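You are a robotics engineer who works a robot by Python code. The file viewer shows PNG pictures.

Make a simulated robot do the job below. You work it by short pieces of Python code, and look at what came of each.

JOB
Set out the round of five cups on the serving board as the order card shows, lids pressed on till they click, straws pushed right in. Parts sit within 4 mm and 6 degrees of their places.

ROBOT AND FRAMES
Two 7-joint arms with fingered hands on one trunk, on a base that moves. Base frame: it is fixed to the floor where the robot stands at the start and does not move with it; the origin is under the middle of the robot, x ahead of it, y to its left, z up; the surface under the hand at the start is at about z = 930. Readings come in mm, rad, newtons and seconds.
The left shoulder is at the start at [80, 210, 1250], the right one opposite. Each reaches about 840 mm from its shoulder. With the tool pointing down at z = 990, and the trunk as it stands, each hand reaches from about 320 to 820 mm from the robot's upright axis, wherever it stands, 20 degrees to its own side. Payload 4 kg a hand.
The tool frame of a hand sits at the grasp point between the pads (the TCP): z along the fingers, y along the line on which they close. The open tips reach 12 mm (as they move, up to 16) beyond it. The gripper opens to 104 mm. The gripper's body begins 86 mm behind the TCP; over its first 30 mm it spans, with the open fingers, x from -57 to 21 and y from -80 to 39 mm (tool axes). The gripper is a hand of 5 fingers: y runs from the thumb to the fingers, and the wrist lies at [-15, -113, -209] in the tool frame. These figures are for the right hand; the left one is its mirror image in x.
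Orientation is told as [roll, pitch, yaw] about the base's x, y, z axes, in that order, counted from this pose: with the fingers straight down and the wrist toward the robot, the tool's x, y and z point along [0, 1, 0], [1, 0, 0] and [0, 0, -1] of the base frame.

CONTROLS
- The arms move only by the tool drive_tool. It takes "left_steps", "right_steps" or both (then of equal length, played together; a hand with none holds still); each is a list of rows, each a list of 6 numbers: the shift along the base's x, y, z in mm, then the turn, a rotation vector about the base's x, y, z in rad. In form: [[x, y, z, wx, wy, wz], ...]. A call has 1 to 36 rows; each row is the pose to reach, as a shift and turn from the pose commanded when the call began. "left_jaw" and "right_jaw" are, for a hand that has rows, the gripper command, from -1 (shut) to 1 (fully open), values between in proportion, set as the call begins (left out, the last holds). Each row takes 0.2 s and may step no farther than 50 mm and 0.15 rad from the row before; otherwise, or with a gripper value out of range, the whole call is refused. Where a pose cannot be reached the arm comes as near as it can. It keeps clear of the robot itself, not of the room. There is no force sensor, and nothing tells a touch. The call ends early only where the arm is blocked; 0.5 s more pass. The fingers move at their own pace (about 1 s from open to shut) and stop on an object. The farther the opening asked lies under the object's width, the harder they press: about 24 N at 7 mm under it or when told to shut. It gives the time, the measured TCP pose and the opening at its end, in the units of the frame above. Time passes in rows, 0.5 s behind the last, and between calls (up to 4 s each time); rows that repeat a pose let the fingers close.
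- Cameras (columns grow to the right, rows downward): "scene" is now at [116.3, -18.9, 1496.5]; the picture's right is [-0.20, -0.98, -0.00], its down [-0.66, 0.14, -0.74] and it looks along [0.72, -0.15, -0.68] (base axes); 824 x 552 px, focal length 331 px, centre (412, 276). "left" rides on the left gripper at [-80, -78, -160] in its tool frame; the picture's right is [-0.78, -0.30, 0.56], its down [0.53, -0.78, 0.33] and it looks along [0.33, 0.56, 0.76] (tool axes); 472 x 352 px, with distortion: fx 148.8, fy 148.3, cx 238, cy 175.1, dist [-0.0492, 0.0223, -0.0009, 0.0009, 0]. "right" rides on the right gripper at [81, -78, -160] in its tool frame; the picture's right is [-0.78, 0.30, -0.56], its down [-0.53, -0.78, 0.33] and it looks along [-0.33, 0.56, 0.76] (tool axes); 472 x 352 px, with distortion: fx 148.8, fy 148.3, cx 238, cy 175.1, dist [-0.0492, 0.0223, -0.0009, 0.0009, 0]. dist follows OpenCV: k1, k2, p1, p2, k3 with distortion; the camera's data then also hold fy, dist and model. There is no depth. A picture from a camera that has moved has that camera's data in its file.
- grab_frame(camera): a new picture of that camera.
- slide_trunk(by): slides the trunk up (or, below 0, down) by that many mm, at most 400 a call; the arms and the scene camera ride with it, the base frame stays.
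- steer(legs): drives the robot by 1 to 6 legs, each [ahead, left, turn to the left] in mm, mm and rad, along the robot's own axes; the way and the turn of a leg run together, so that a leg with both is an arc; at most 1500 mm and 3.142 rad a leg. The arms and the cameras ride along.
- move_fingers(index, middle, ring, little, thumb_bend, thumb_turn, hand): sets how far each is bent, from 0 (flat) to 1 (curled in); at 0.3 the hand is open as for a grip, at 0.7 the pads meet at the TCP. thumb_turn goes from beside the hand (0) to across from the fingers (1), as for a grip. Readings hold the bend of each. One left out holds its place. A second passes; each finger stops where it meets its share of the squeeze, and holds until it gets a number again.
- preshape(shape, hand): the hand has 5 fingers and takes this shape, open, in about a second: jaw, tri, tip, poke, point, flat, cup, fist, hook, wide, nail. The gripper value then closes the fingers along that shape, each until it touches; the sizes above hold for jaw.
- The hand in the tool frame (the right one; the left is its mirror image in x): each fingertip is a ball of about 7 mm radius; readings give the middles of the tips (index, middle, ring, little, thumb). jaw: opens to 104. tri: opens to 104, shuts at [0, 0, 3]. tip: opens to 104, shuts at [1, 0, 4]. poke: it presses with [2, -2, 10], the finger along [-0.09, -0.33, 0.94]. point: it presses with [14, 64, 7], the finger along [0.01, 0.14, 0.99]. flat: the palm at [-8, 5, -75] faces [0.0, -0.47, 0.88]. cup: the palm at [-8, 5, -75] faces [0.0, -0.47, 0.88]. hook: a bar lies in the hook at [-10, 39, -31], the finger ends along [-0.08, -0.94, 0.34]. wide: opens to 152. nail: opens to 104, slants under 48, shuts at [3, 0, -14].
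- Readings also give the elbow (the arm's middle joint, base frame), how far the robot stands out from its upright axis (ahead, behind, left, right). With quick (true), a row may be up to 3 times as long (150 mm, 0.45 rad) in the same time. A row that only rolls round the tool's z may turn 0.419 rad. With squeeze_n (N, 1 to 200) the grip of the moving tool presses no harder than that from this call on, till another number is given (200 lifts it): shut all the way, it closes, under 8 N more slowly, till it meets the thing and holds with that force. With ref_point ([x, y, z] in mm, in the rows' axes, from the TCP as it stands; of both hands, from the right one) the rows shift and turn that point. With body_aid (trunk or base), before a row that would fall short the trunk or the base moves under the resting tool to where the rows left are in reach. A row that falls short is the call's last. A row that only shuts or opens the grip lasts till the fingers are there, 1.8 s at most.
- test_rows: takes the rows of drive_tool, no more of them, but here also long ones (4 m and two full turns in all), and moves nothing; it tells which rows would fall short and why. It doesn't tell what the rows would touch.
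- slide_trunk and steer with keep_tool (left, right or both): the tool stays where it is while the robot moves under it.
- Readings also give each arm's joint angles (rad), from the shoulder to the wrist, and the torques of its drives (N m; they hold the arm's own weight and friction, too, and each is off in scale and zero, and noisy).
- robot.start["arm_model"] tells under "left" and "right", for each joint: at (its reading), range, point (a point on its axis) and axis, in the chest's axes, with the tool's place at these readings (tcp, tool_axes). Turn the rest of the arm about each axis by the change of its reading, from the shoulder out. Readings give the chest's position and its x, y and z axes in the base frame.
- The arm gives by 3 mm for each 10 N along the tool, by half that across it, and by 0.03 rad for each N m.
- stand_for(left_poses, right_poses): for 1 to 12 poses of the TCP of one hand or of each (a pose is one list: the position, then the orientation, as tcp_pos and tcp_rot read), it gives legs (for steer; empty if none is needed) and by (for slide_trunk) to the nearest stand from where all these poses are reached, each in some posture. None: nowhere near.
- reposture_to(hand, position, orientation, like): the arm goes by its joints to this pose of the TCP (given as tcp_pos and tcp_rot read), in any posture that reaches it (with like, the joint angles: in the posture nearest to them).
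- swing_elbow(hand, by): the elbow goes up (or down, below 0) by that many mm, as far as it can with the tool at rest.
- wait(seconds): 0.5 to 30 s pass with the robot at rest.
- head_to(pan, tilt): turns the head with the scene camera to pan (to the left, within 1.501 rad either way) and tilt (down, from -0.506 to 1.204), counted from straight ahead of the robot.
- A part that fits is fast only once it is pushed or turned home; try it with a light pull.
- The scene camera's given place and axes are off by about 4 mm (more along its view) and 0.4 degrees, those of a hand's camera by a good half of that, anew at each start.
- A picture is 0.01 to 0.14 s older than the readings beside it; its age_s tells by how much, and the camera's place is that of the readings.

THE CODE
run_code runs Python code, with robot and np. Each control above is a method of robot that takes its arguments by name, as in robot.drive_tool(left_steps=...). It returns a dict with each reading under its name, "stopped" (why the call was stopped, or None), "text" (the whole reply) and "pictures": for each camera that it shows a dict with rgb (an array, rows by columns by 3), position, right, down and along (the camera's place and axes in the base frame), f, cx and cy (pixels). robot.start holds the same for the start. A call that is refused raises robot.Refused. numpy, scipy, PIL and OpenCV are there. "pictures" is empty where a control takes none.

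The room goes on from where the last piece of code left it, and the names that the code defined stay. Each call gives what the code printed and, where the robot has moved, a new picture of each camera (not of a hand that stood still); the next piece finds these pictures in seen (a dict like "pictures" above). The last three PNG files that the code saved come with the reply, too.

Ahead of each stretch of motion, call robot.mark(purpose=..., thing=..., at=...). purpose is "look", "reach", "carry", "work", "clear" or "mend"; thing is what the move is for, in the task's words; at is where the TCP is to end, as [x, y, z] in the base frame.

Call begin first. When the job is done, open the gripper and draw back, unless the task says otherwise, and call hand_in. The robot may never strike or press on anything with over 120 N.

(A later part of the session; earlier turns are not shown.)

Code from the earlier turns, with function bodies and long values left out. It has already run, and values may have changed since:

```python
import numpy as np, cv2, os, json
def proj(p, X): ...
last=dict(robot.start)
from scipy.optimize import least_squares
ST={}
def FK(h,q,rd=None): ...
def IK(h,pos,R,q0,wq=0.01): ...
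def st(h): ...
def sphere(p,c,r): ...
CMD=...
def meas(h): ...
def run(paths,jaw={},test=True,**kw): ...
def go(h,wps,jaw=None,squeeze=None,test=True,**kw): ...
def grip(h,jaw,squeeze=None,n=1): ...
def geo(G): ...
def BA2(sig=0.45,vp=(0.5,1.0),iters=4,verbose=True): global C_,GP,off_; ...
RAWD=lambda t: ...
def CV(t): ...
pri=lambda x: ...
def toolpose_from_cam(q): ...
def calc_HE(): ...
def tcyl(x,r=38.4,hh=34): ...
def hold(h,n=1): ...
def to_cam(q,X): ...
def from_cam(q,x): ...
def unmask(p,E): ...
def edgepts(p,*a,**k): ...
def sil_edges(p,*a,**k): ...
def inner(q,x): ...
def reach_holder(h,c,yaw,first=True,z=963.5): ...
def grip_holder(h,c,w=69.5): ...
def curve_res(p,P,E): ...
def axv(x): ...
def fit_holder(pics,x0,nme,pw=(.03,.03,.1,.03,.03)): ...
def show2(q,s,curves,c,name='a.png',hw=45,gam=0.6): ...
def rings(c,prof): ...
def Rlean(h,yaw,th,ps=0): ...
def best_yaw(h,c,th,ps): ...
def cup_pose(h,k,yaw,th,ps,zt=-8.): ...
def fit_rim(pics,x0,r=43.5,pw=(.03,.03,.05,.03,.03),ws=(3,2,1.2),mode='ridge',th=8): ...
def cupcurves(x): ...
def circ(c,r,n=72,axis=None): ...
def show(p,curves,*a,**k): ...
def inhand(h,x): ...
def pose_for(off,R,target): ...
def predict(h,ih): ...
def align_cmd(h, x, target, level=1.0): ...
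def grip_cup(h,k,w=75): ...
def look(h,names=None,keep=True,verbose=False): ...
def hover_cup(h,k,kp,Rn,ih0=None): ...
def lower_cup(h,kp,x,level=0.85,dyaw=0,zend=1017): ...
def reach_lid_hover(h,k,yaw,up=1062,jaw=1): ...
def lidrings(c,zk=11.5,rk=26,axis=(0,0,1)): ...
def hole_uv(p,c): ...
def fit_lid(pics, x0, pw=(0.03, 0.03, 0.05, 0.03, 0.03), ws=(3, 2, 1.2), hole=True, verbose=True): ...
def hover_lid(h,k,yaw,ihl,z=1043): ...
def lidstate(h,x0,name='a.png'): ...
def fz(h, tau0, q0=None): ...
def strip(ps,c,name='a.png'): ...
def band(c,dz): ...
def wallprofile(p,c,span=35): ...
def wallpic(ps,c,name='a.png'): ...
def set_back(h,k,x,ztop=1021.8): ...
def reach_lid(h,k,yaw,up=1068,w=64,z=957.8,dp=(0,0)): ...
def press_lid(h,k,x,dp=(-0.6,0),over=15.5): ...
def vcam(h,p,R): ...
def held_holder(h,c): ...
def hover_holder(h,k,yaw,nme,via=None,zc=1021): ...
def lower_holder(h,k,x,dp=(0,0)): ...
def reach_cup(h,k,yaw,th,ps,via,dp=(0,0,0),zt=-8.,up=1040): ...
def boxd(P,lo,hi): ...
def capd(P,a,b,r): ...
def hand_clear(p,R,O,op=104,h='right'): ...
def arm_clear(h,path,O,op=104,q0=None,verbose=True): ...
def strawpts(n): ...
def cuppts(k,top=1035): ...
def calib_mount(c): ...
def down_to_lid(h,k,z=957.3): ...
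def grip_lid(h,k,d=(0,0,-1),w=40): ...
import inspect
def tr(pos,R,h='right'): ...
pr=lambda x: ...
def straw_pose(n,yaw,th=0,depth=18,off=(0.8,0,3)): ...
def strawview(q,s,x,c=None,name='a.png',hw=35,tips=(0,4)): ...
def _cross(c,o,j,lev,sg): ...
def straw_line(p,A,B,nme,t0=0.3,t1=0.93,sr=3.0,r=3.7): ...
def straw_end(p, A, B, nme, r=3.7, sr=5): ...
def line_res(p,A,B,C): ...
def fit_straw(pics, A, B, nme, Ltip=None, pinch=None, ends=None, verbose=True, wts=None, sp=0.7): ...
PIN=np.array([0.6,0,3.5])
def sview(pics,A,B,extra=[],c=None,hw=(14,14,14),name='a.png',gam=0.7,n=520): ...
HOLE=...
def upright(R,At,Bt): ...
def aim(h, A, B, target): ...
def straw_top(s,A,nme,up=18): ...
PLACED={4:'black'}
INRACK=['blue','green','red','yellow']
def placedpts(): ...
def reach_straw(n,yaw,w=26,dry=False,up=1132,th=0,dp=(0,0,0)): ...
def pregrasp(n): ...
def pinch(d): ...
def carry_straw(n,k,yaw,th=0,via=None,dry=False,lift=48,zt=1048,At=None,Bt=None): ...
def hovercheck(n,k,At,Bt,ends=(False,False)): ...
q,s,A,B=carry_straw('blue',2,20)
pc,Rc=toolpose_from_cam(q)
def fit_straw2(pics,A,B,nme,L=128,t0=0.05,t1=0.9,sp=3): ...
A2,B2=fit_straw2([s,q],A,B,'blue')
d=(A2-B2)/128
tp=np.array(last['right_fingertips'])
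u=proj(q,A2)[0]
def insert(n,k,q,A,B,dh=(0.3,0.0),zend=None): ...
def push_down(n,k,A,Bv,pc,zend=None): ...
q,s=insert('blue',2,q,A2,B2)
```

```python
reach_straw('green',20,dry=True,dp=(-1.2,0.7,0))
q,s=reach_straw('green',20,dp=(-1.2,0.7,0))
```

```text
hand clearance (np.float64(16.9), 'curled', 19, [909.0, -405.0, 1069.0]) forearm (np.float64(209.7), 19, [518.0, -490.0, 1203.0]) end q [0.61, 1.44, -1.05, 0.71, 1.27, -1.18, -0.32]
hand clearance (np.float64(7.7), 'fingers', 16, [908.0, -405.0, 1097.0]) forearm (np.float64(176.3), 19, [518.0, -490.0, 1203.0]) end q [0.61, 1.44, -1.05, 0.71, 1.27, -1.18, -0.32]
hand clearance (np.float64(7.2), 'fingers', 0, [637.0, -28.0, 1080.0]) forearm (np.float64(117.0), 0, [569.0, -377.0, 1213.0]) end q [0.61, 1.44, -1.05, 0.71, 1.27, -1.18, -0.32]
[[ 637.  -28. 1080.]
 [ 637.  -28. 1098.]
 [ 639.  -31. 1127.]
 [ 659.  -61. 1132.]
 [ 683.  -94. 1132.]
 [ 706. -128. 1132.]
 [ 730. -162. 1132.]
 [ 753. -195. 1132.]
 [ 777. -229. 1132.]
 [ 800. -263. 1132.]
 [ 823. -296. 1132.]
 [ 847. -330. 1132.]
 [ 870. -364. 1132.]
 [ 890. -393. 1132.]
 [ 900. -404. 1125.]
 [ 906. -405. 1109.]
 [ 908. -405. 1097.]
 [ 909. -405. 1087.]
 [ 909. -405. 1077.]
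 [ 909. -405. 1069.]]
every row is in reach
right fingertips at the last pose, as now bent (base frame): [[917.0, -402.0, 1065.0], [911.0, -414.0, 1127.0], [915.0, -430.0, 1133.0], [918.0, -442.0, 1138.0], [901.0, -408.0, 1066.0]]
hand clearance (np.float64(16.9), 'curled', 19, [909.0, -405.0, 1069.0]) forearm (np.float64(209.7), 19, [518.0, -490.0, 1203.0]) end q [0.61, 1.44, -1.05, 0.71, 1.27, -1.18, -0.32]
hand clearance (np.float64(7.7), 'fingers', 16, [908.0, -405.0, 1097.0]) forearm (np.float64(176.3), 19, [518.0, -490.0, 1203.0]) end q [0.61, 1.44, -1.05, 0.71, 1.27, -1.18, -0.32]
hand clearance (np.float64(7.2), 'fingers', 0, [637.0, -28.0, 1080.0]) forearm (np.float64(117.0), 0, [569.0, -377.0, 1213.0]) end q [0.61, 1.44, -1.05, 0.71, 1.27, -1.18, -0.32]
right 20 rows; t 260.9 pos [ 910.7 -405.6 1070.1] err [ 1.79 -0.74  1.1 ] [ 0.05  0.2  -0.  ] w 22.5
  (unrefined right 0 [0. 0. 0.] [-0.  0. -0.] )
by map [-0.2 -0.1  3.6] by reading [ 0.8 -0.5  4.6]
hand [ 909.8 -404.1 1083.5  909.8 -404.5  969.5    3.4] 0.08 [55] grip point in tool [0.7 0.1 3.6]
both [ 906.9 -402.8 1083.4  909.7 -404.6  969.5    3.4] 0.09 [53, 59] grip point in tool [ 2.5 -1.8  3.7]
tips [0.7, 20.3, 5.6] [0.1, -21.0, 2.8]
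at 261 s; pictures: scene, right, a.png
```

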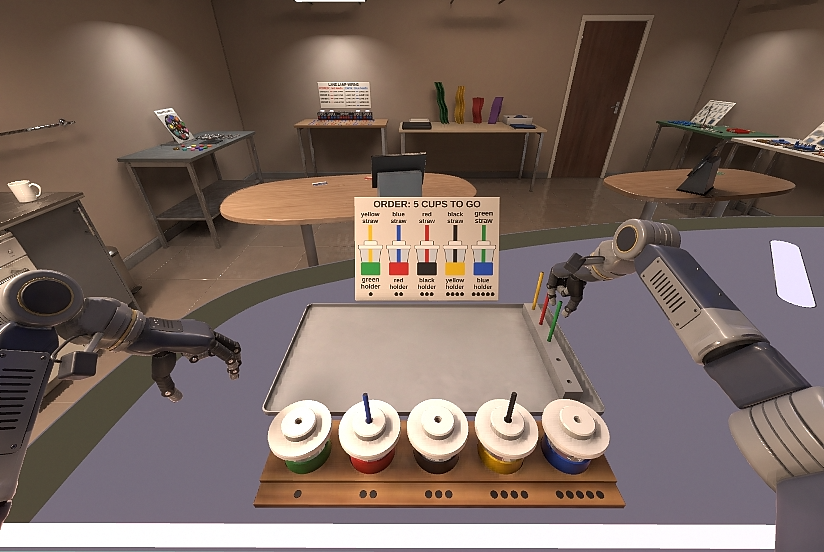

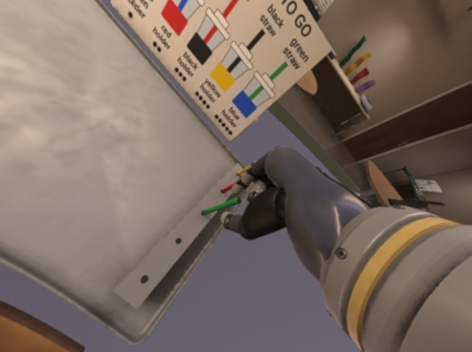

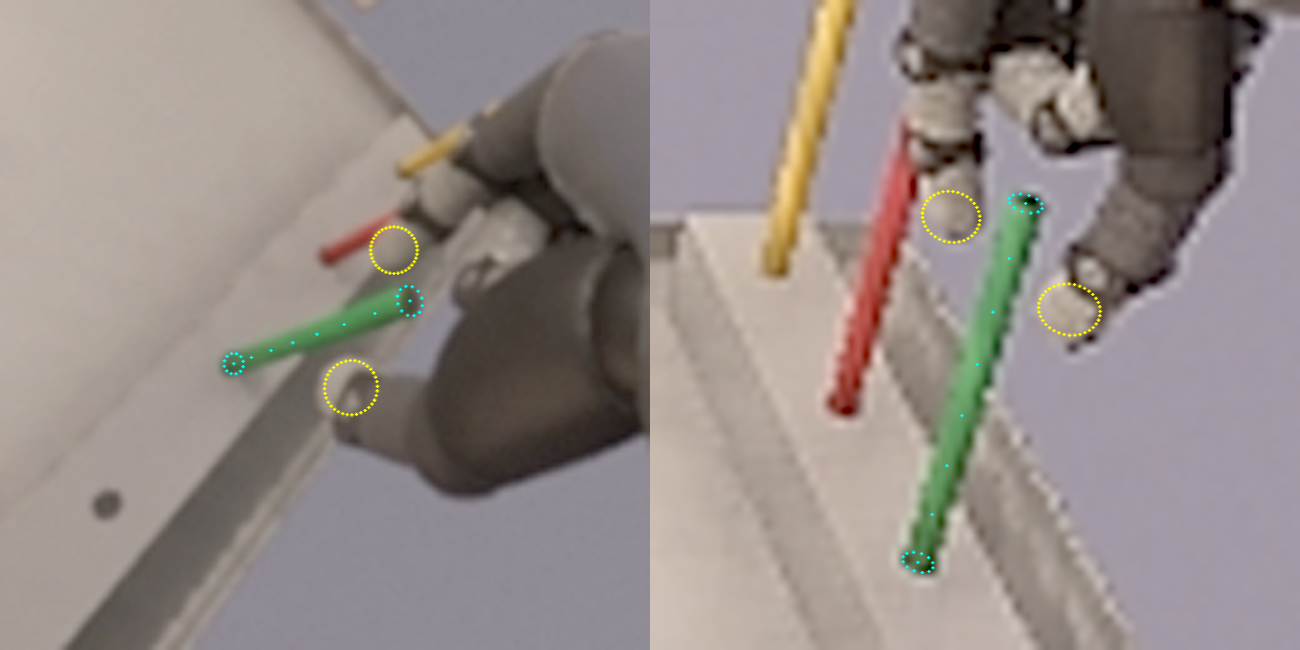

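```python
def pinch(d):
    h='right'; t=CMD[h][0]+CMD[h][1]@np.array(d,float)
    run({h:[(t,CMD[h][1])]*4},{h:-1},squeeze_n=8); tp=np.array(last['right_fingertips']); print('tips',tp[0],tp[4])
    if not tp[0,1]-tp[4,1]<21.5 or not 3<last['right_gripper_width']<10: raise RuntimeError('pinch')
pinch((0.8,0,0))
s=look('scene'); q=look('right'); strawview(q,s,ST['green'],name='c.png')
carry_straw('green',5,58,dry=True)
```

```text
right 4 rows; t 262.9 pos [ 908.9 -404.3 1069.3] err [ 0.27 -0.19  0.3 ] [ 0.05  0.2  -0.  ] w 7.8
tips [2.  8.4 2.8] [  0.5 -10.9   1.5]
  (unrefined right 0 [0. 0. 0.] [-0.  0. -0.] )
straw clearance 57.8
hand clearance (np.float64(22.3), 'curled', 0, [909.0, -404.0, 1076.0]) forearm (np.float64(215.3), 0, [520.0, -491.0, 1204.0]) end q [1.15, 1.15, -0.97, 1.71, 1.54, -1.63, -0.54]
[[ 908. -404.  945.]
 [ 908. -404.  954.]
 [ 908. -404.  970.]
 [ 908. -403.  992.]
 [ 899. -402. 1012.]
 [ 880. -399. 1038.]
 [ 856. -395. 1060.]
 [ 821. -389. 1060.]
 [ 786. -383. 1061.]
 [ 752. -378. 1061.]
 [ 717. -372. 1061.]
 [ 690. -368. 1062.]
 [ 673. -365. 1062.]
 [ 665. -364. 1058.]
 [ 660. -363. 1053.]
 [ 655. -362. 1048.]]
every row is in reach
right fingertips at the last pose, as now bent (base frame): [[659.0, -356.0, 1079.0], [662.0, -370.0, 1138.0], [675.0, -381.0, 1146.0], [684.0, -387.0, 1151.0], [651.0, -372.0, 1080.0]]
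at 263 s; pictures: scene, right, c.png
```

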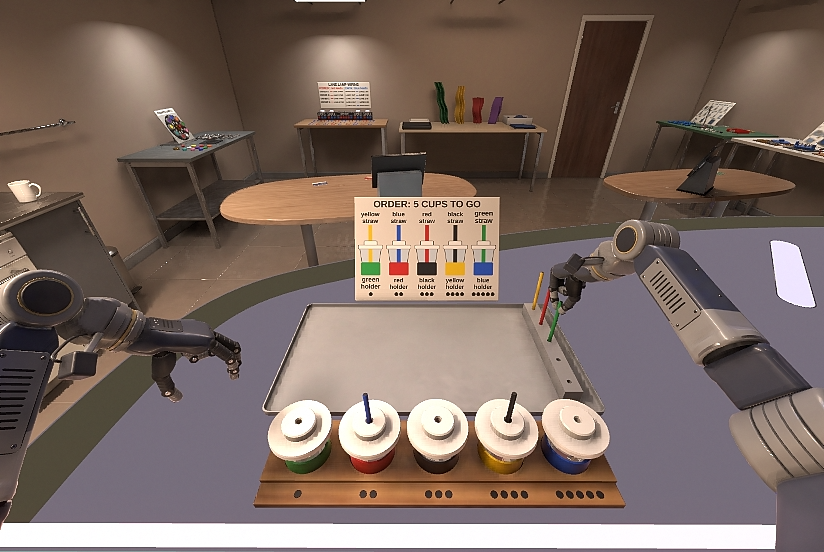

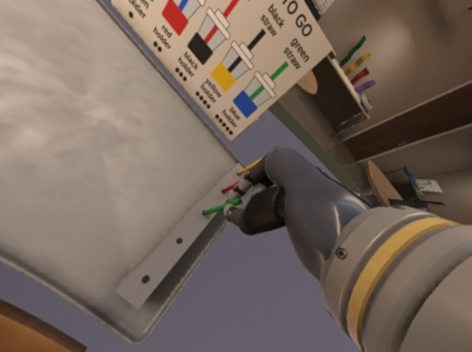

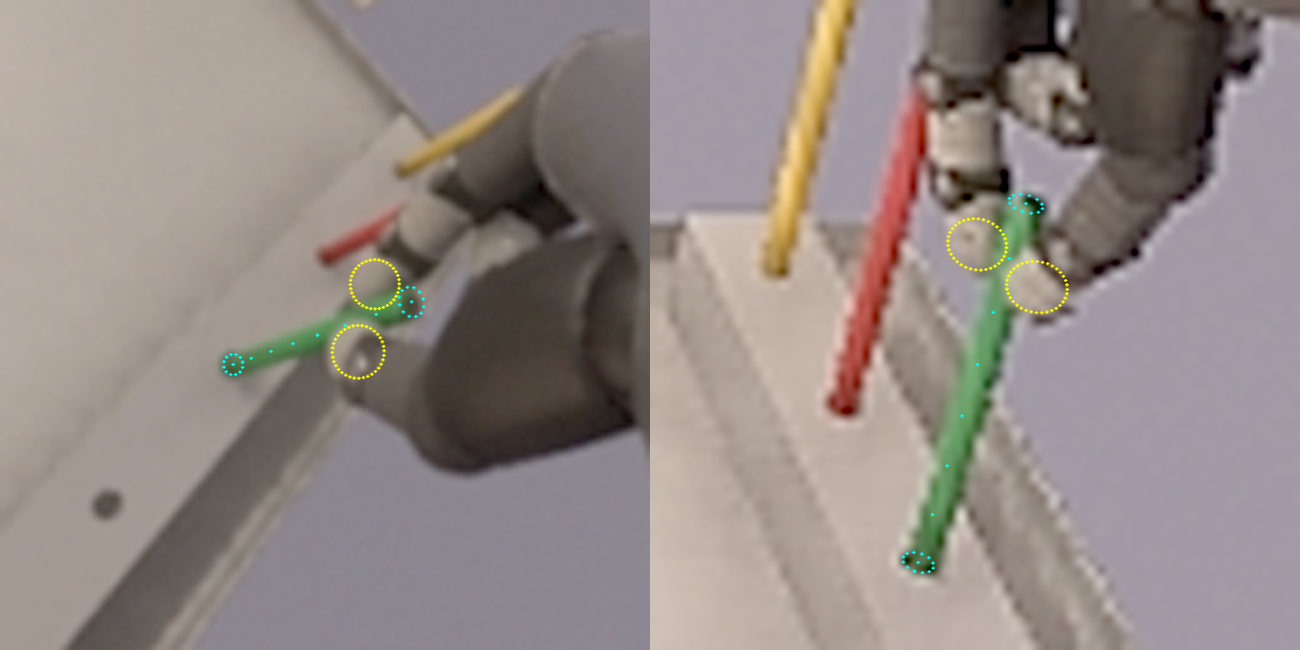

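```python
q,s,A,B=carry_straw('green',5,58)
pc,Rc=toolpose_from_cam(q); A2,B2=fit_straw2([s,q],A,B,'green',t0=0.2); print('tool',Rc.T@(A2-pc),Rc.T@(B2-pc))
```

```text
straw clearance 57.8
hand clearance (np.float64(22.3), 'curled', 0, [909.0, -404.0, 1076.0]) forearm (np.float64(215.3), 0, [520.0, -491.0, 1204.0]) end q [1.15, 1.15, -0.97, 1.71, 1.54, -1.63, -0.54]
right 16 rows; t 266.7 pos [ 656.3 -363.4 1179.3] err [ 0.39 -1.08 -0.2 ] [0.33 0.2  0.21] w 7.3
right t 266.7 pos [656.3, -363.4, 1179.3] rot [ 0.34 -0.17 58.21] w 7.3 elbow [418.9, -576.5, 1185.3] chest z 1251.5
   tips [[2.0, 8.4, 2.8], [-7.8, -3.2, -59.6], [-25.5, -4.7, -65.0], [-36.9, -6.3, -69.9], [0.5, -10.9, 1.5]] bend [0.7, 1.0, 1.0, 1.0, 0.66, 1.0]
   q [1.084, 1.391, -0.829, 1.614, 1.714, -1.733, -0.424] tau [0.82, 11.39, 5.82, 0.31, 0.23, 0.81, -0.18]
cam tcp [ 654.8 -362.8 1179.4] 15
pinch [ 654.4 -363.6 1176. ] d [ 0.1 -1.1  0. ] tip [ 651.6 -367.9 1048.1] sd [0.7 0.4 1.4] L 128.0 tilt [1.3 1.9]
    scene 37 line [-0.2  0.  -0.1] end None
    right 22 line [ 0.3 -0.   0.6] end None
tool [-0.1 -0.9  3.5] [ -0.7  -6.3 131.3] hole [ 655.4 -362.  1035. ]
lid [ 655.6 -362.1 1022.8    0.     0. ] 0.09 [76] []
lid [ 655.3 -362.  1022.8    0.    -0. ] 0.11 [60] []
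scene [-0.2 -0.1 -0.  -0.  -0.  -0.1 -0.1  0.1  0.2  0.1  0.1 -0.  -0.1 -0.   0.   0.  -0.   0.   0.   0.   0.1  0.2  0.2  0.1  0.1  0.1  0.   0.  -0.  -0.1 -0.1
 -0.1 -0.1 -0.  -0.1 -0.1] [3.7 3.8 3.8 3.7 3.7 3.7 3.8 3.7 3.7 3.7 3.7 3.7 3.7 3.8 3.8 3.8 3.8 3.8 3.7 3.8 3.8 3.8 3.8 3.8 3.9 3.8 3.8 3.8 3.8 3.8 3.8 3.8 3.9 3.8 3.8 3.8]
right [ 0.4  0.1  0.   0.1  0.  -0.1 -0.2 -0.2 -0.1 -0.  -0.1 -0.  -0.1 -0.1 -0.1 -0.1 -0.1 -0.   0.1  0.3  0.5] [3.7 3.9 4.  3.9 4.  4.  4.  4.  4.  3.9 3.9 3.9 3.9 4.  4.  4.  4.1 4.1 4.2 4.3 4.3]
[ 654.5 -363.7 1176. ] [ 651.6 -367.8 1048. ] [1.3 1.8]
tool [-0.2 -1.   3.5] [ -0.6  -6.2 131.4]
at 267 s; pictures: scene, right, b.png, a.png
```

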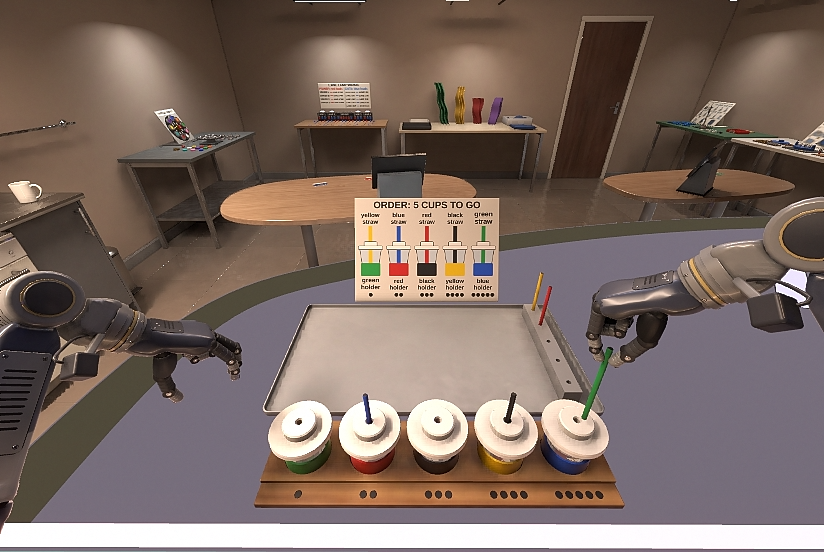

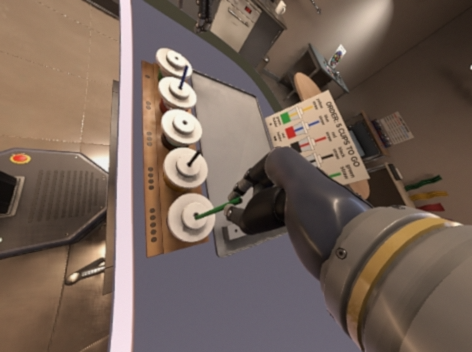

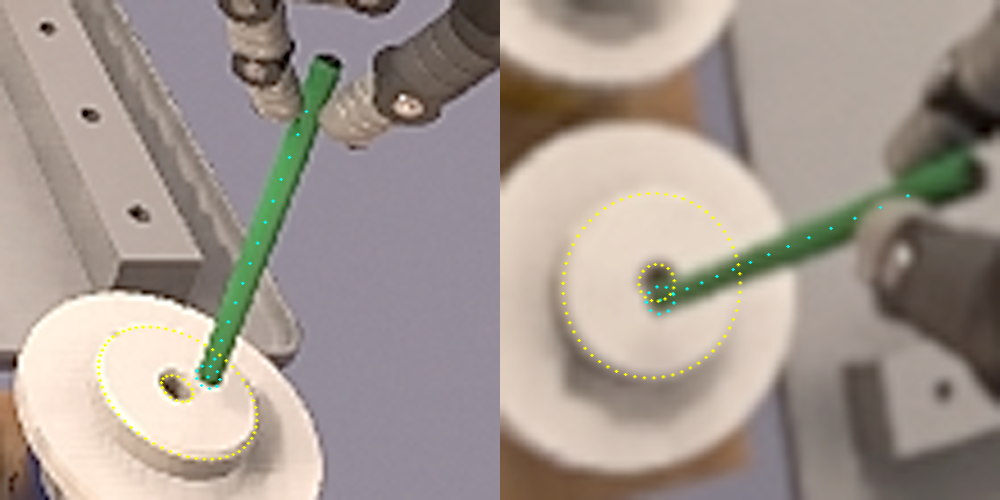

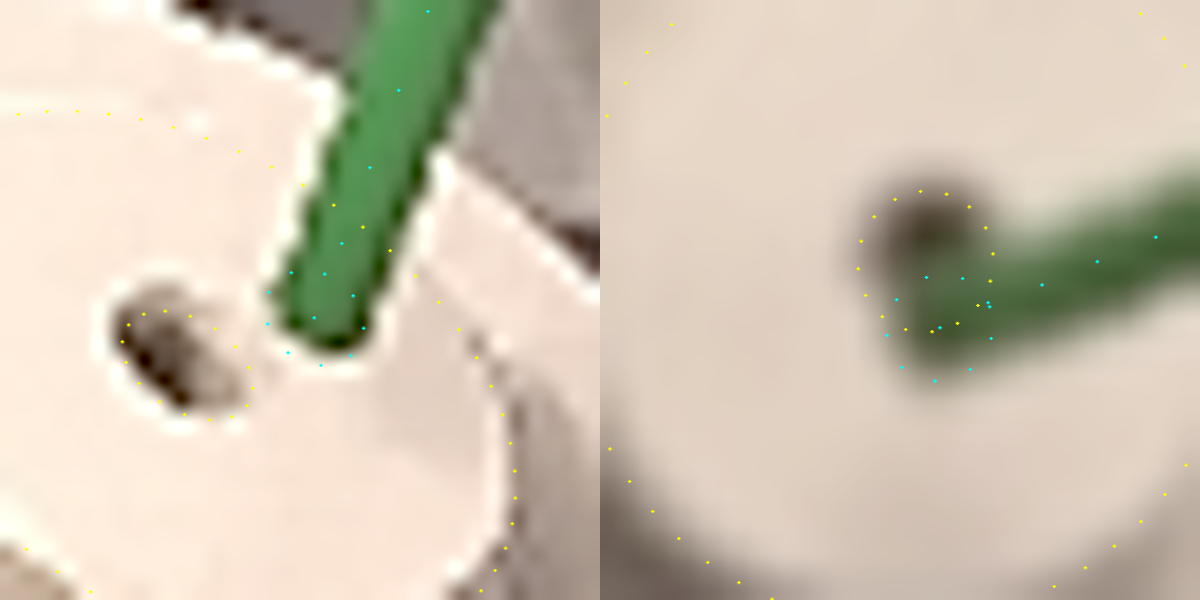

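```python
q,s=insert('green',5,q,A2,B2,dh=(0.3,0.3),zend=1076)
```

```text
right 6 rows; t 268.4 pos [ 656.5 -361.5 1151. ] err [-0.54 -1.12 -2.12] [-0.04  0.24  0.27] w 7.3
F [ 0.   0.6 -0.5] cam tcp [ 656.9 -361.1 1152.9] 15
pinch [ 656.1 -361.8 1149.5] d [-0.5  0.2  0. ] tip [ 655.7 -362.4 1047.1] sd [0.7 0.4 1.5] L 102.4 tilt [0.3 0.4]
    scene 28 line [-0.1  0.2 -0.1] end None
    right 19 line [ 0.8 -0.2  0.2] end None
at hole [-0.1 -0.8 -5. ]
right 9 rows; t 270.4 pos [ 656.1 -359.4 1082.6] err [0.1  1.25 2.92] [ 0.18 -0.07  0.1 ] w 7.8
F [-1.2  0.8 -6.1]
right t 270.4 pos [656.1, -359.4, 1082.6] rot [-0.11 -2.86 58.1 ] w 7.8 elbow [376.3, -561.3, 1107.8] chest z 1251.8
   tips [[2.0, 8.4, 2.8], [-7.8, -3.2, -59.6], [-25.5, -4.7, -65.0], [-36.9, -6.3, -69.9], [1.0, -11.8, 1.8]] bend [0.7, 1.0, 1.0, 1.0, 0.66, 1.0]
   q [1.171, 1.108, -0.963, 1.724, 1.539, -1.611, -0.562] tau [0.77, 9.77, 3.59, 1.34, -0.09, 0.12, -0.27]
cam tcp [ 655.6 -360.  1082.8] pinch [ 654.8 -360.7 1079.3] top 1094.9980087922727
at 270 s; pictures: scene, right, b.png, a.png
```

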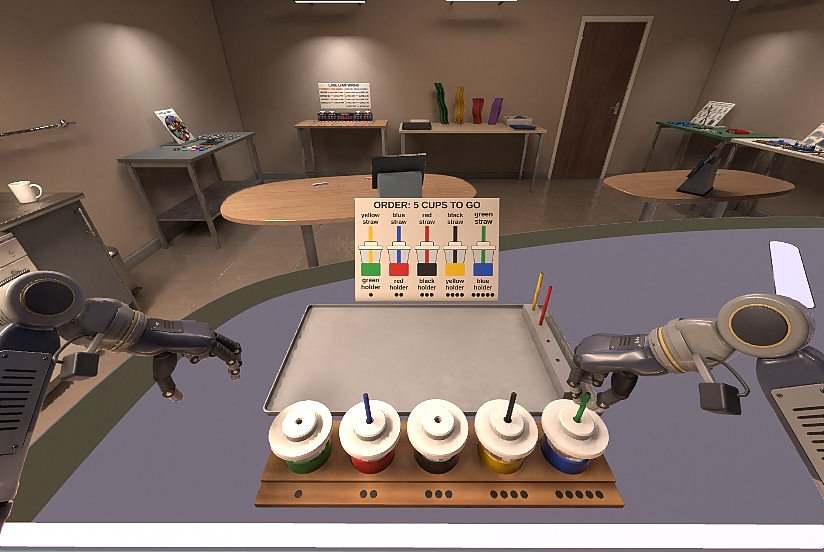

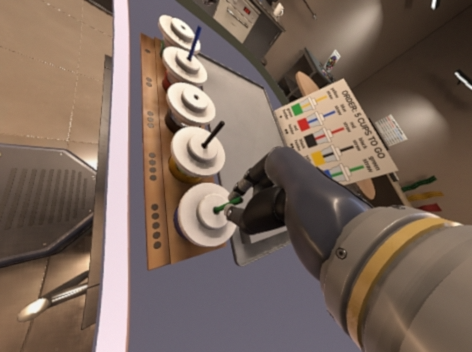

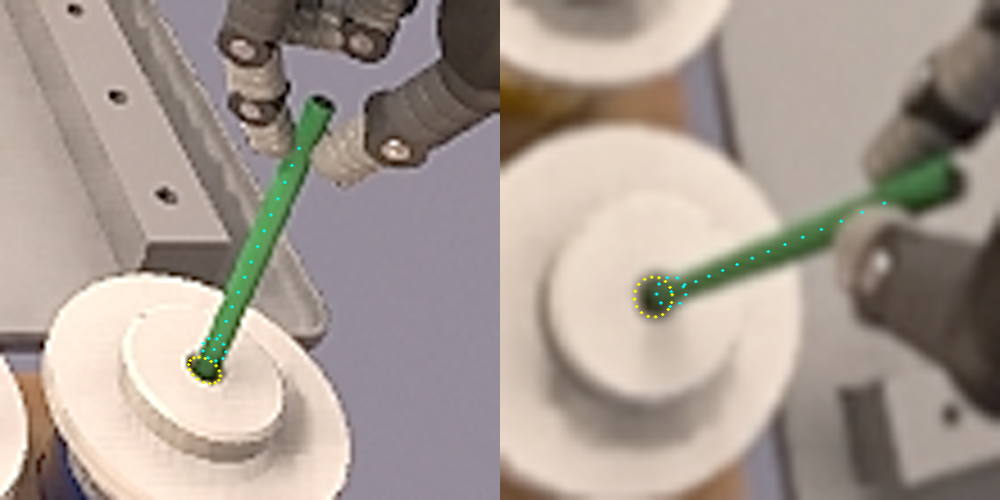

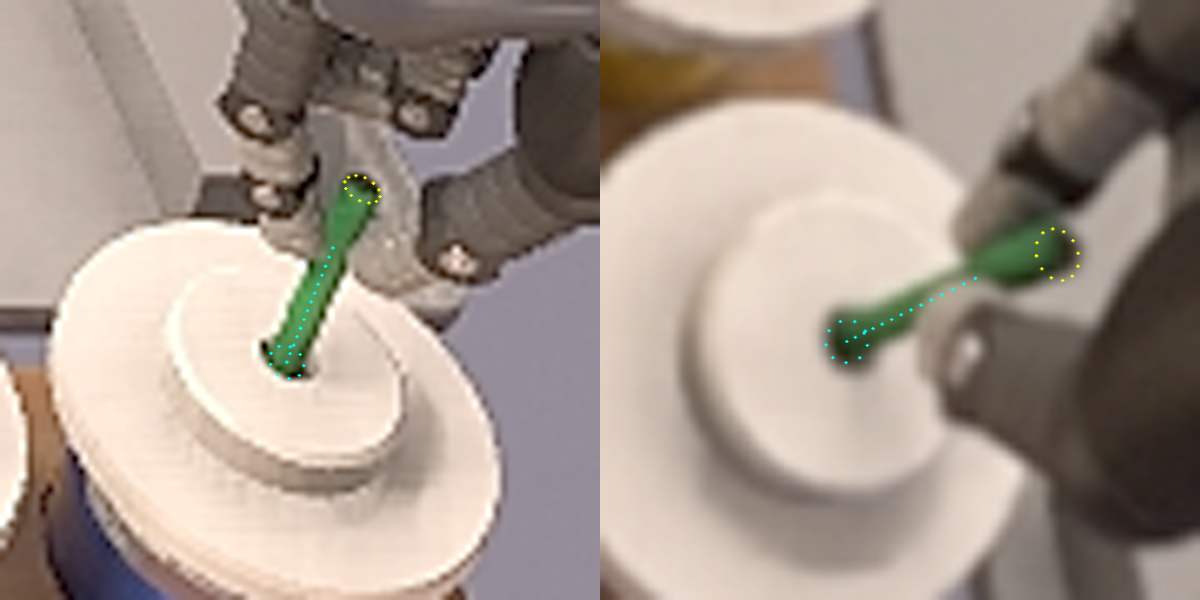

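```python
h='right'; q0=np.array([0.61,1.44,-1.05,0.71,1.27,-1.18,-0.32])
def camdir(yaw,th):
    v=Rlean(h,yaw,th)@(PIN-np.array([81,-78,-160.])); return np.degrees(np.arctan2(v[1],v[0]))
for n,ths in (('red',(0,15,25)),('yellow',(35,42,50))):
    for th in ths:
        out=[]
        for yaw in (-70,-55,-40,-25,-10):
            g,R,a=straw_pose(n,yaw,th,18,PIN); qq,e=IK(h,g,R,q0); q2,e2=IK(h,g+[0,0,62],R,qq)
            O=np.vstack([placedpts()]+[strawpts(m) for m in INRACK if m!=n and n=='red'])
            out.append('%d: e%.0f q4 %.2f/%.2f q6 %.2f cl %.0f cam%.0f|'%(yaw,max(e,e2),qq[3],q2[3],qq[5],hand_clear(g,R,O,26)[0],camdir(yaw,th)))
        print(n,th,' '.join(out))
q0=np.array([0.113,1.682,-1.138,1.655,1.101,-1.745,1.11])
for k,ths in ((3,(15,25)),(1,(35,42,50))):
    for th in ths:
        out=[]
        for yaw in (-30,-15,0,15,30):
            R=Rlean(h,yaw,th); g=np.r_[HOLE[k][:2],1176]-R@PIN; qq,e=IK(h,g,R,q0); q2,e2=IK(h,g-[0,0,98],R,qq); pts=FK(h,q2)[2]
            O=placedpts()
            out.append('%d: e%.0f q6 %.2f q7 %.2f cl %.0f fa %.0f cam%.0f|'%(yaw,max(e,e2),qq[5],qq[6],hand_clear(g-[0,0,98],R,O,26)[0],capd(O,pts[3],pts[5],50).min(),camdir(yaw,th)))
        print(k,th,' '.join(out))
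```

```text
red 0 -70: e30 q4 0.03/0.03 q6 -1.32 cl 37 cam-116| -55: e14 q4 0.03/0.03 q6 -1.22 cl 31 cam-101| -40: e2 q4 0.11/0.03 q6 -1.15 cl 23 cam-86| -25: e0 q4 0.32/0.22 q6 -1.10 cl 16 cam-71| -10: e0 q4 0.34/0.25 q6 -1.05 cl 18 cam-56|
red 15 -70: e0 q4 0.28/0.20 q6 -1.28 cl 37 cam-94| -55: e0 q4 0.50/0.45 q6 -1.21 cl 31 cam-79| -40: e0 q4 0.57/0.52 q6 -1.11 cl 23 cam-64| -25: e0 q4 0.52/0.47 q6 -1.03 cl 21 cam-49| -10: e0 q4 0.34/0.26 q6 -1.01 cl 21 cam-34|
red 25 -70: e0 q4 0.64/0.61 q6 -1.28 cl 37 cam-73| -55: e0 q4 0.74/0.71 q6 -1.16 cl 31 cam-58| -40: e0 q4 0.73/0.70 q6 -1.04 cl 24 cam-43| -25: e0 q4 0.60/0.57 q6 -0.97 cl 22 cam-28| -10: e0 q4 0.30/0.24 q6 -1.00 cl 24 cam-13|
yellow 35 -70: e0 q4 0.29/0.28 q6 -0.94 cl 182 cam-50| -55: e0 q4 0.39/0.37 q6 -0.83 cl 173 cam-35| -40: e0 q4 0.25/0.24 q6 -0.74 cl 184 cam-20| -25: e11 q4 0.03/0.03 q6 -0.76 cl 209 cam-5| -10: e34 q4 0.03/0.03 q6 -0.84 cl 246 cam10|
yellow 42 -70: e0 q4 0.50/0.51 q6 -0.93 cl 157 cam-38| -55: e0 q4 0.54/0.55 q6 -0.78 cl 152 cam-23| -40: e0 q4 0.38/0.39 q6 -0.68 cl 169 cam-8| -25: e9 q4 0.03/0.03 q6 -0.75 cl 203 cam7| -10: e36 q4 0.03/0.03 q6 -0.85 cl 246 cam22|
yellow 50 -70: e0 q4 0.65/0.68 q6 -0.87 cl 130 cam-27| -55: e0 q4 0.65/0.68 q6 -0.70 cl 130 cam-12| -40: e0 q4 0.46/0.49 q6 -0.60 cl 155 cam3| -25: e8 q4 0.03/0.03 q6 -0.74 cl 197 cam18| -10: e39 q4 0.03/0.03 q6 -0.86 cl 247 cam33|
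3 15 -30: e0 q6 -2.01 q7 1.99 cl 32 fa 129 cam-54| -15: e0 q6 -1.95 q7 1.64 cl 40 fa 114 cam-39| 0: e0 q6 -1.79 q7 1.35 cl 44 fa 121 cam-24| 15: e0 q6 -1.67 q7 1.03 cl 42 fa 118 cam-9| 30: e0 q6 -1.62 q7 0.70 cl 42 fa 106 cam6|
3 25 -30: e0 q6 -2.01 q7 2.00 cl 24 fa 114 cam-33| -15: e0 q6 -1.86 q7 1.67 cl 29 fa 122 cam-18| 0: e0 q6 -1.69 q7 1.35 cl 34 fa 125 cam-3| 15: e0 q6 -1.60 q7 1.01 cl 32 fa 113 cam12| 30: e0 q6 -1.58 q7 0.67 cl 35 fa 93 cam27|
1 35 -30: e0 q6 -1.93 q7 2.25 cl 18 fa 68 cam-10| -15: e0 q6 -1.74 q7 2.03 cl 16 fa 66 cam5| 0: e0 q6 -1.53 q7 1.75 cl 21 fa 62 cam20| 15: e0 q6 -1.36 q7 1.42 cl 19 fa 60 cam35| 30: e0 q6 -1.27 q7 1.04 cl 17 fa 57 cam50|
1 42 -30: e0 q6 -1.90 q7 2.31 cl 17 fa 59 cam2| -15: e0 q6 -1.68 q7 2.08 cl 6 fa 66 cam17| 0: e0 q6 -1.46 q7 1.79 cl 10 fa 64 cam32| 15: e0 q6 -1.27 q7 1.44 cl 8 fa 66 cam47| 30: e0 q6 -1.20 q7 1.03 cl 5 fa 49 cam62|
1 50 -30: e0 q6 -1.85 q7 2.38 cl 17 fa 58 cam13| -15: e0 q6 -1.60 q7 2.13 cl 0 fa 70 cam28| 0: e0 q6 -1.36 q7 1.82 cl 0 fa 83 cam43| 15: e0 q6 -1.17 q7 1.44 cl 0 fa 67 cam58| 30: e0 q6 -1.12 q7 1.00 cl 0 fa 41 cam73|
at 270 s; pictures: none, as the robot has not moved
```

```python
PIN=np.array([0.6,0,3.0])
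def pregrasp(n):
    h='right'; s=look('scene'); q=look(h); pc,Rc=toolpose_from_cam(q); x0=ST[n]
    ey=Rc[:,1]*[1,1,0]; ey/=np.linalg.norm(ey); F_=np.array([np.cross([0,0,1.],ey),ey,[0,0,1.]]); P=pc+Rc@PIN
    print('across/along/up: by map',F_@(x0[:3]-[0,0,18]-P),'by reading',F_@(x0[:3]-[0,0,18]-meas(h)[0]-meas(h)[1]@PIN))
    A=x0[:3]-[0,0,18]; B=x0[3:6]
    for p in (q,s):
        C,T,W=straw_line(p,x0[:3],B,n,0.1,0.92,2); rs=line_res(p,A,B,C); nr=np.cross(A-p['position'],B-p['position']); nr/=np.linalg.norm(nr)
        print(p['cam'],'straw is off the map by',np.round(np.polyval(np.polyfit(T,rs,1),[0.16,1]),2),'along',np.round(F_@nr,2),len(C))
    print('tips',last['right_fingertips'][0],last['right_fingertips'][4]); strawview(q,s,x0); return q,s
reach_straw('red',-35,dry=True,th=15,dp=(-1.5,0.6,0))
```

```text
hand clearance (np.float64(23.3), 'fingers', 22, [968.0, -403.0, 1069.0]) forearm (np.float64(217.2), 22, [545.0, -445.0, 1207.0]) end q [0.44, 1.45, -1.05, 0.58, 0.79, -1.11, 0.86]
hand clearance (np.float64(7.1), 'fingers', 19, [967.0, -403.0, 1096.0]) forearm (np.float64(177.7), 22, [545.0, -445.0, 1207.0]) end q [0.44, 1.45, -1.05, 0.58, 0.79, -1.11, 0.86]
hand clearance (np.float64(7.4), 'thumb', 1, [656.0, -361.0, 1097.0]) forearm (np.float64(92.9), 22, [545.0, -445.0, 1207.0]) end q [0.44, 1.45, -1.05, 0.58, 0.79, -1.11, 0.86]
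[[ 656. -361. 1080.]
 [ 656. -361. 1097.]
 [ 657. -361. 1126.]
 [ 676. -363. 1132.]
 [ 697. -366. 1132.]
 [ 719. -369. 1132.]
 [ 740. -372. 1132.]
 [ 761. -375. 1132.]
 [ 783. -378. 1132.]
 [ 804. -381. 1132.]
 [ 826. -384. 1132.]
 [ 847. -387. 1132.]
 [ 869. -390. 1132.]
 [ 890. -393. 1132.]
 [ 911. -396. 1132.]
 [ 933. -399. 1132.]
 [ 951. -402. 1132.]
 [ 959. -403. 1124.]
 [ 965. -403. 1108.]
 [ 967. -403. 1096.]
 [ 968. -403. 1087.]
 [ 968. -403. 1077.]
 [ 968. -403. 1069.]]
every row is in reach
right fingertips at the last pose, as now bent (base frame): [[976.0, -405.0, 1065.0], [953.0, -420.0, 1122.0], [941.0, -434.0, 1124.0], [932.0, -444.0, 1125.0], [960.0, -396.0, 1066.0]]
at 270 s; pictures: scene
```

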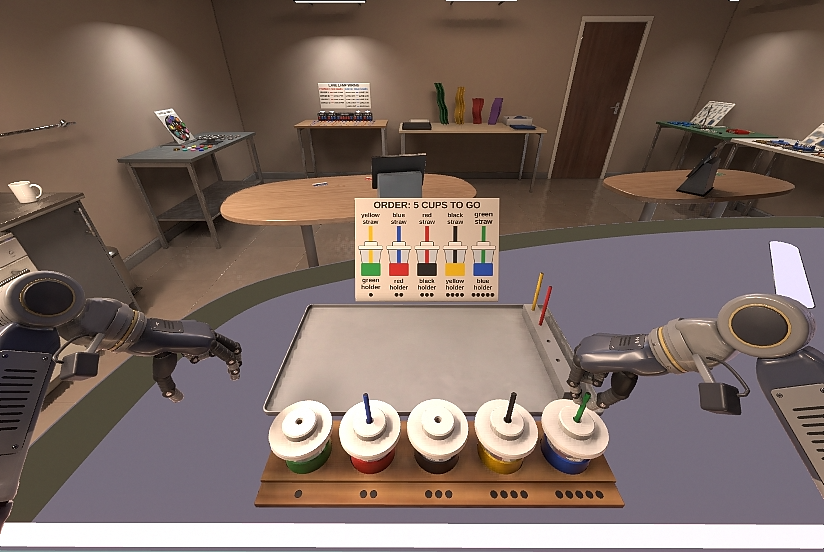

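```python
q,s=reach_straw('red',-35,th=15,dp=(-0.8,0.4,0))
```

```text
hand clearance (np.float64(22.7), 'fingers', 22, [968.0, -403.0, 1069.0]) forearm (np.float64(216.7), 22, [546.0, -445.0, 1207.0]) end q [0.43, 1.45, -1.05, 0.57, 0.79, -1.1, 0.86]
hand clearance (np.float64(7.8), 'fingers', 19, [968.0, -403.0, 1096.0]) forearm (np.float64(177.3), 22, [546.0, -445.0, 1207.0]) end q [0.43, 1.45, -1.05, 0.57, 0.79, -1.1, 0.86]
hand clearance (np.float64(7.4), 'thumb', 1, [656.0, -361.0, 1097.0]) forearm (np.float64(93.0), 22, [546.0, -445.0, 1207.0]) end q [0.43, 1.45, -1.05, 0.57, 0.79, -1.1, 0.86]
right 23 rows; t 276.3 pos [ 968.1 -403.3 1067.1] err [-0.15 -0.48 -1.63] [ 0.01  0.2  -0.12] w 26.3
  (unrefined right 0 [0. 0. 0.] [-0. -0.  0.] )
across/along/up: by map [1.6 0.7 1.4] by reading [0.7 0.7 1.1]
right straw is off the map by [-2.4 -1.7] along [0.9 0.4 0. ] 19
scene straw is off the map by [0.1 0.1] along [ 1.  -0.2  0. ] 18
tips [0.2, 19.8, 4.3] [-0.1, -21.0, 2.7]
at 276 s; pictures: scene, right, a.png
```

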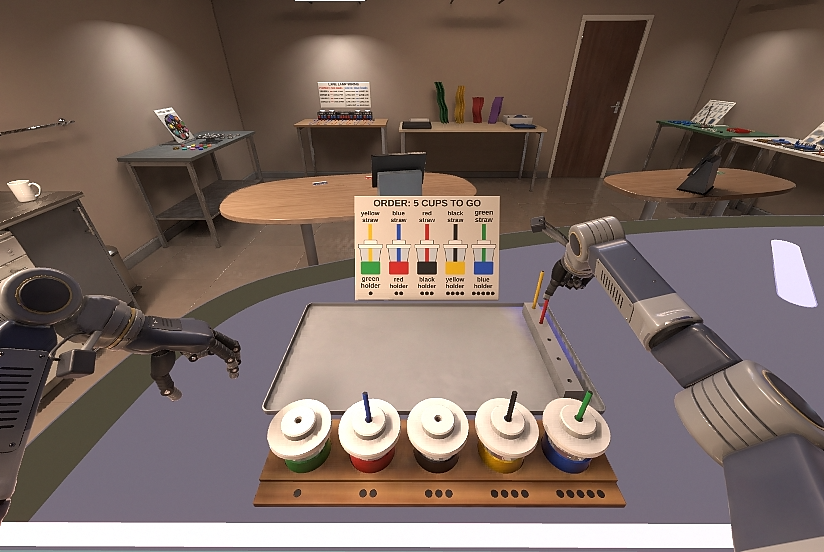

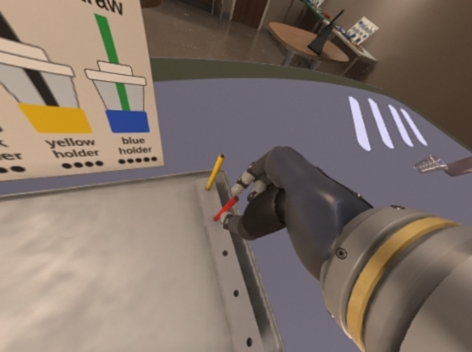

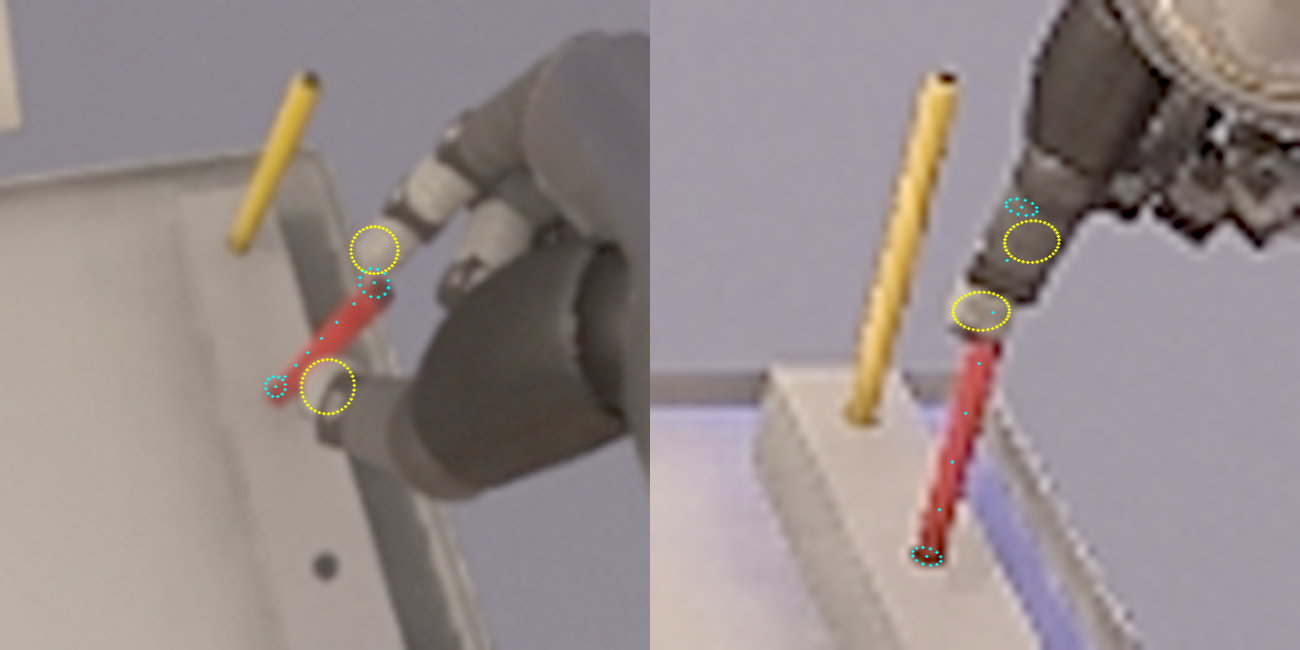

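```python
grip('right',-1,8); tp=np.array(last['right_fingertips']); print(tp[0],tp[4])
s=look('scene'); q=look('right'); strawview(q,s,ST['red'],name='c.png')
carry_straw('red',3,-12,th=15,dry=True)
```

```text
right 1 rows; t 277.6 pos [ 968.5 -403.1 1066.9] err [ 0.25 -0.28 -1.83] [ 0.01  0.2  -0.12] w 5.5
[1.2 8.8 3.7] [ 0.5 -8.5  2.4]
  (unrefined right 0 [0. 0. 0.] [-0. -0.  0.] )
straw clearance 56.8
hand clearance (np.float64(28.8), 'fingers', 0, [968.0, -403.0, 1076.0]) forearm (np.float64(95.5), 0, [548.0, -447.0, 1208.0]) end q [0.49, 1.33, -1.26, 2.05, 0.79, -1.77, 1.63]
[[ 969. -402.  945.]
 [ 969. -402.  954.]
 [ 969. -402.  969.]
 [ 969. -402.  990.]
 [ 963. -397. 1010.]
 [ 949. -385. 1035.]
 [ 931. -371. 1058.]
 [ 905. -349. 1060.]
 [ 878. -327. 1060.]
 [ 851. -305. 1061.]
 [ 824. -283. 1061.]
 [ 797. -262. 1061.]
 [ 770. -240. 1061.]
 [ 744. -218. 1061.]
 [ 717. -196. 1062.]
 [ 691. -174. 1062.]
 [ 670. -158. 1062.]
 [ 657. -147. 1062.]
 [ 652. -143. 1058.]
 [ 648. -139. 1053.]
 [ 644. -137. 1048.]]
every row is in reach
right fingertips at the last pose, as now bent (base frame): [[654.0, -138.0, 1078.0], [637.0, -158.0, 1127.0], [630.0, -176.0, 1131.0], [626.0, -187.0, 1134.0], [636.0, -136.0, 1079.0]]
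at 278 s; pictures: scene, right, c.png
```

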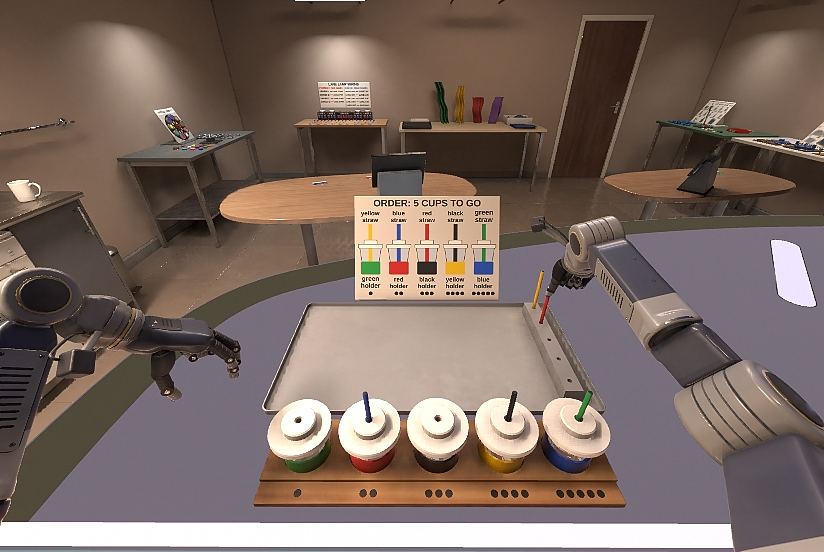

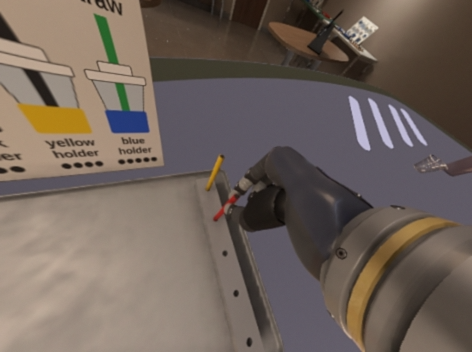

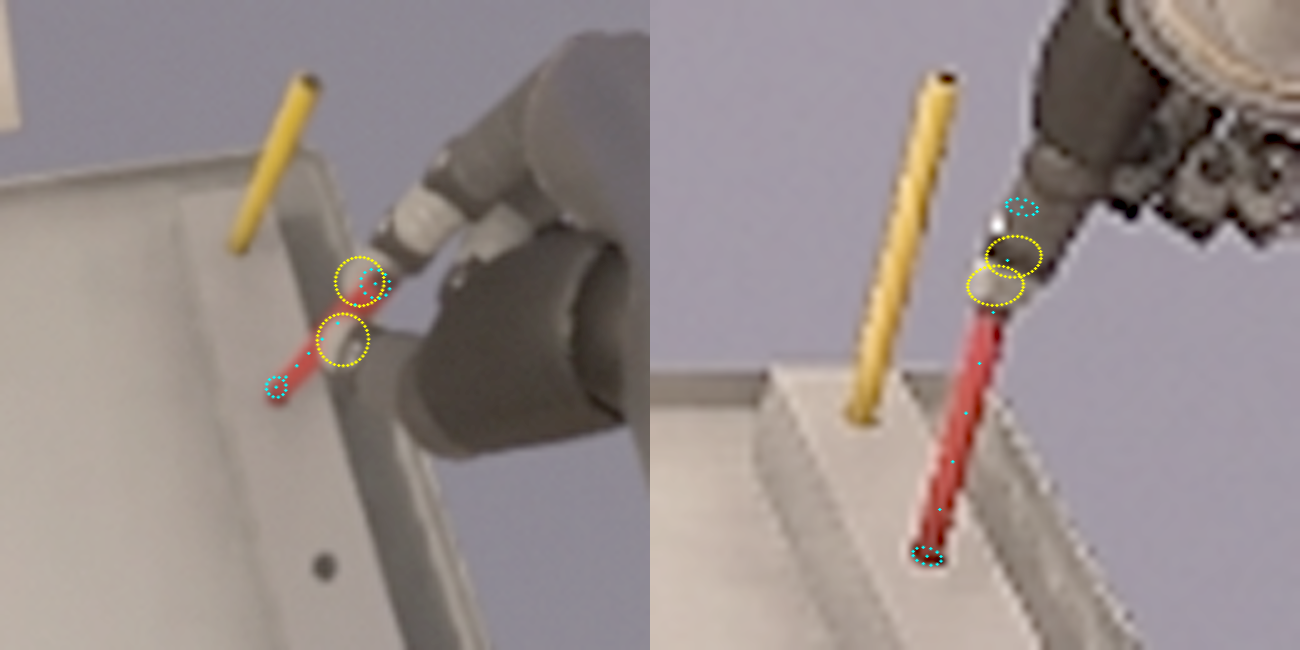

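```python
src=inspect.getsource(carry_straw).replace("At=PIN.copy(); Bt=PIN+128*dz","At=PIN.copy(); Bt=PIN+128*dz+[0,-4.5,0]; Rn=upright(Rn,At,Bt)")
exec(src)
q,s,A,B=carry_straw('red',3,-12,th=15)
pc,Rc=toolpose_from_cam(q); A2,B2=fit_straw2([s,q],A,B,'red',t0=0.25); print('tool',Rc.T@(A2-pc),Rc.T@(B2-pc))
```

```text
straw clearance 56.8
hand clearance (np.float64(28.8), 'fingers', 0, [968.0, -403.0, 1076.0]) forearm (np.float64(95.5), 0, [548.0, -447.0, 1208.0]) end q [0.49, 1.33, -1.28, 2.07, 0.75, -1.77, 1.65]
right 21 rows; t 283.0 pos [ 645.  -139.2 1177.4] err [ 0.98 -1.09 -1.42] [ 0.16 -0.14  0.03] w 4.6
right t 283.0 pos [645.0, -139.2, 1177.4] rot [ 15.18  -2.12 -11.97] w 4.6 elbow [532.1, -473.0, 1294.5] chest z 1250.6
   tips [[1.2, 8.8, 3.7], [-7.6, -2.0, -57.8], [-25.2, -4.6, -66.2], [-36.9, -5.0, -71.4], [0.5, -8.5, 2.4]] bend [0.68, 1.0, 1.0, 1.0, 0.69, 1.0]
   q [0.527, 1.744, -1.176, 1.986, 1.168, -1.719, 1.723] tau [0.82, 9.94, 6.1, -1.72, -0.8, 0.18, -0.26]
cam tcp [ 644.6 -137.9 1176.1] 14
pinch [ 645.3 -134.2 1173.3] d [ 0.4  2.4 -0. ] tip [ 643.9 -135.3 1045.3] sd [1.2 0.5 1.4] L 128.0 tilt [0.6 0.5]
    scene 34 line [-0.1  0.1  0.2] end None
    right 17 line [ 1.2 -0.   0.1] end None
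tool [ 2.9 -0.1  3.6] [-32.   -6.1 126.6] hole [ 644.4 -136.8 1035. ]
lid [ 644.4 -136.8 1022.8   -0.     0. ] 0.11 [78] []
lid [ 643.6 -135.7 1022.8    0.    -0. ] 0.1 [39] []
scene [-0.2 -0.2 -0.2 -0.1 -0.   0.   0.1  0.1  0.1  0.1  0.1  0.1  0.1  0.1  0.1  0.1  0.1  0.2  0.3  0.2  0.1  0.1  0.  -0.  -0.1 -0.2 -0.2 -0.2 -0.3 -0.2] [3.6 3.6 3.6 3.6 3.6 3.6 3.7 3.7 3.7 3.6 3.6 3.6 3.7 3.7 3.7 3.7 3.8 3.8 3.8 3.7 3.6 3.6 3.6 3.6 3.6 3.6 3.6 3.6 3.6 3.6]
right [ 0.5 -0.  -0.2 -0.2 -0.2 -0.1 -0.   0.1  0.1  0.1  0.1  0.  -0.  -0.   0. ] [3.6 3.7 3.8 3.8 3.8 3.8 3.9 3.9 3.9 3.9 4.  4.1 4.1 4.1 4.2]
[ 644.  -133.8 1173.3] [ 644.6 -135.5 1045.3] [-0.2  0.8]
tool [ 3.1 -1.5  3.6] [-32.1  -5.4 126.6]
at 283 s; pictures: scene, right, b.png, a.png
```

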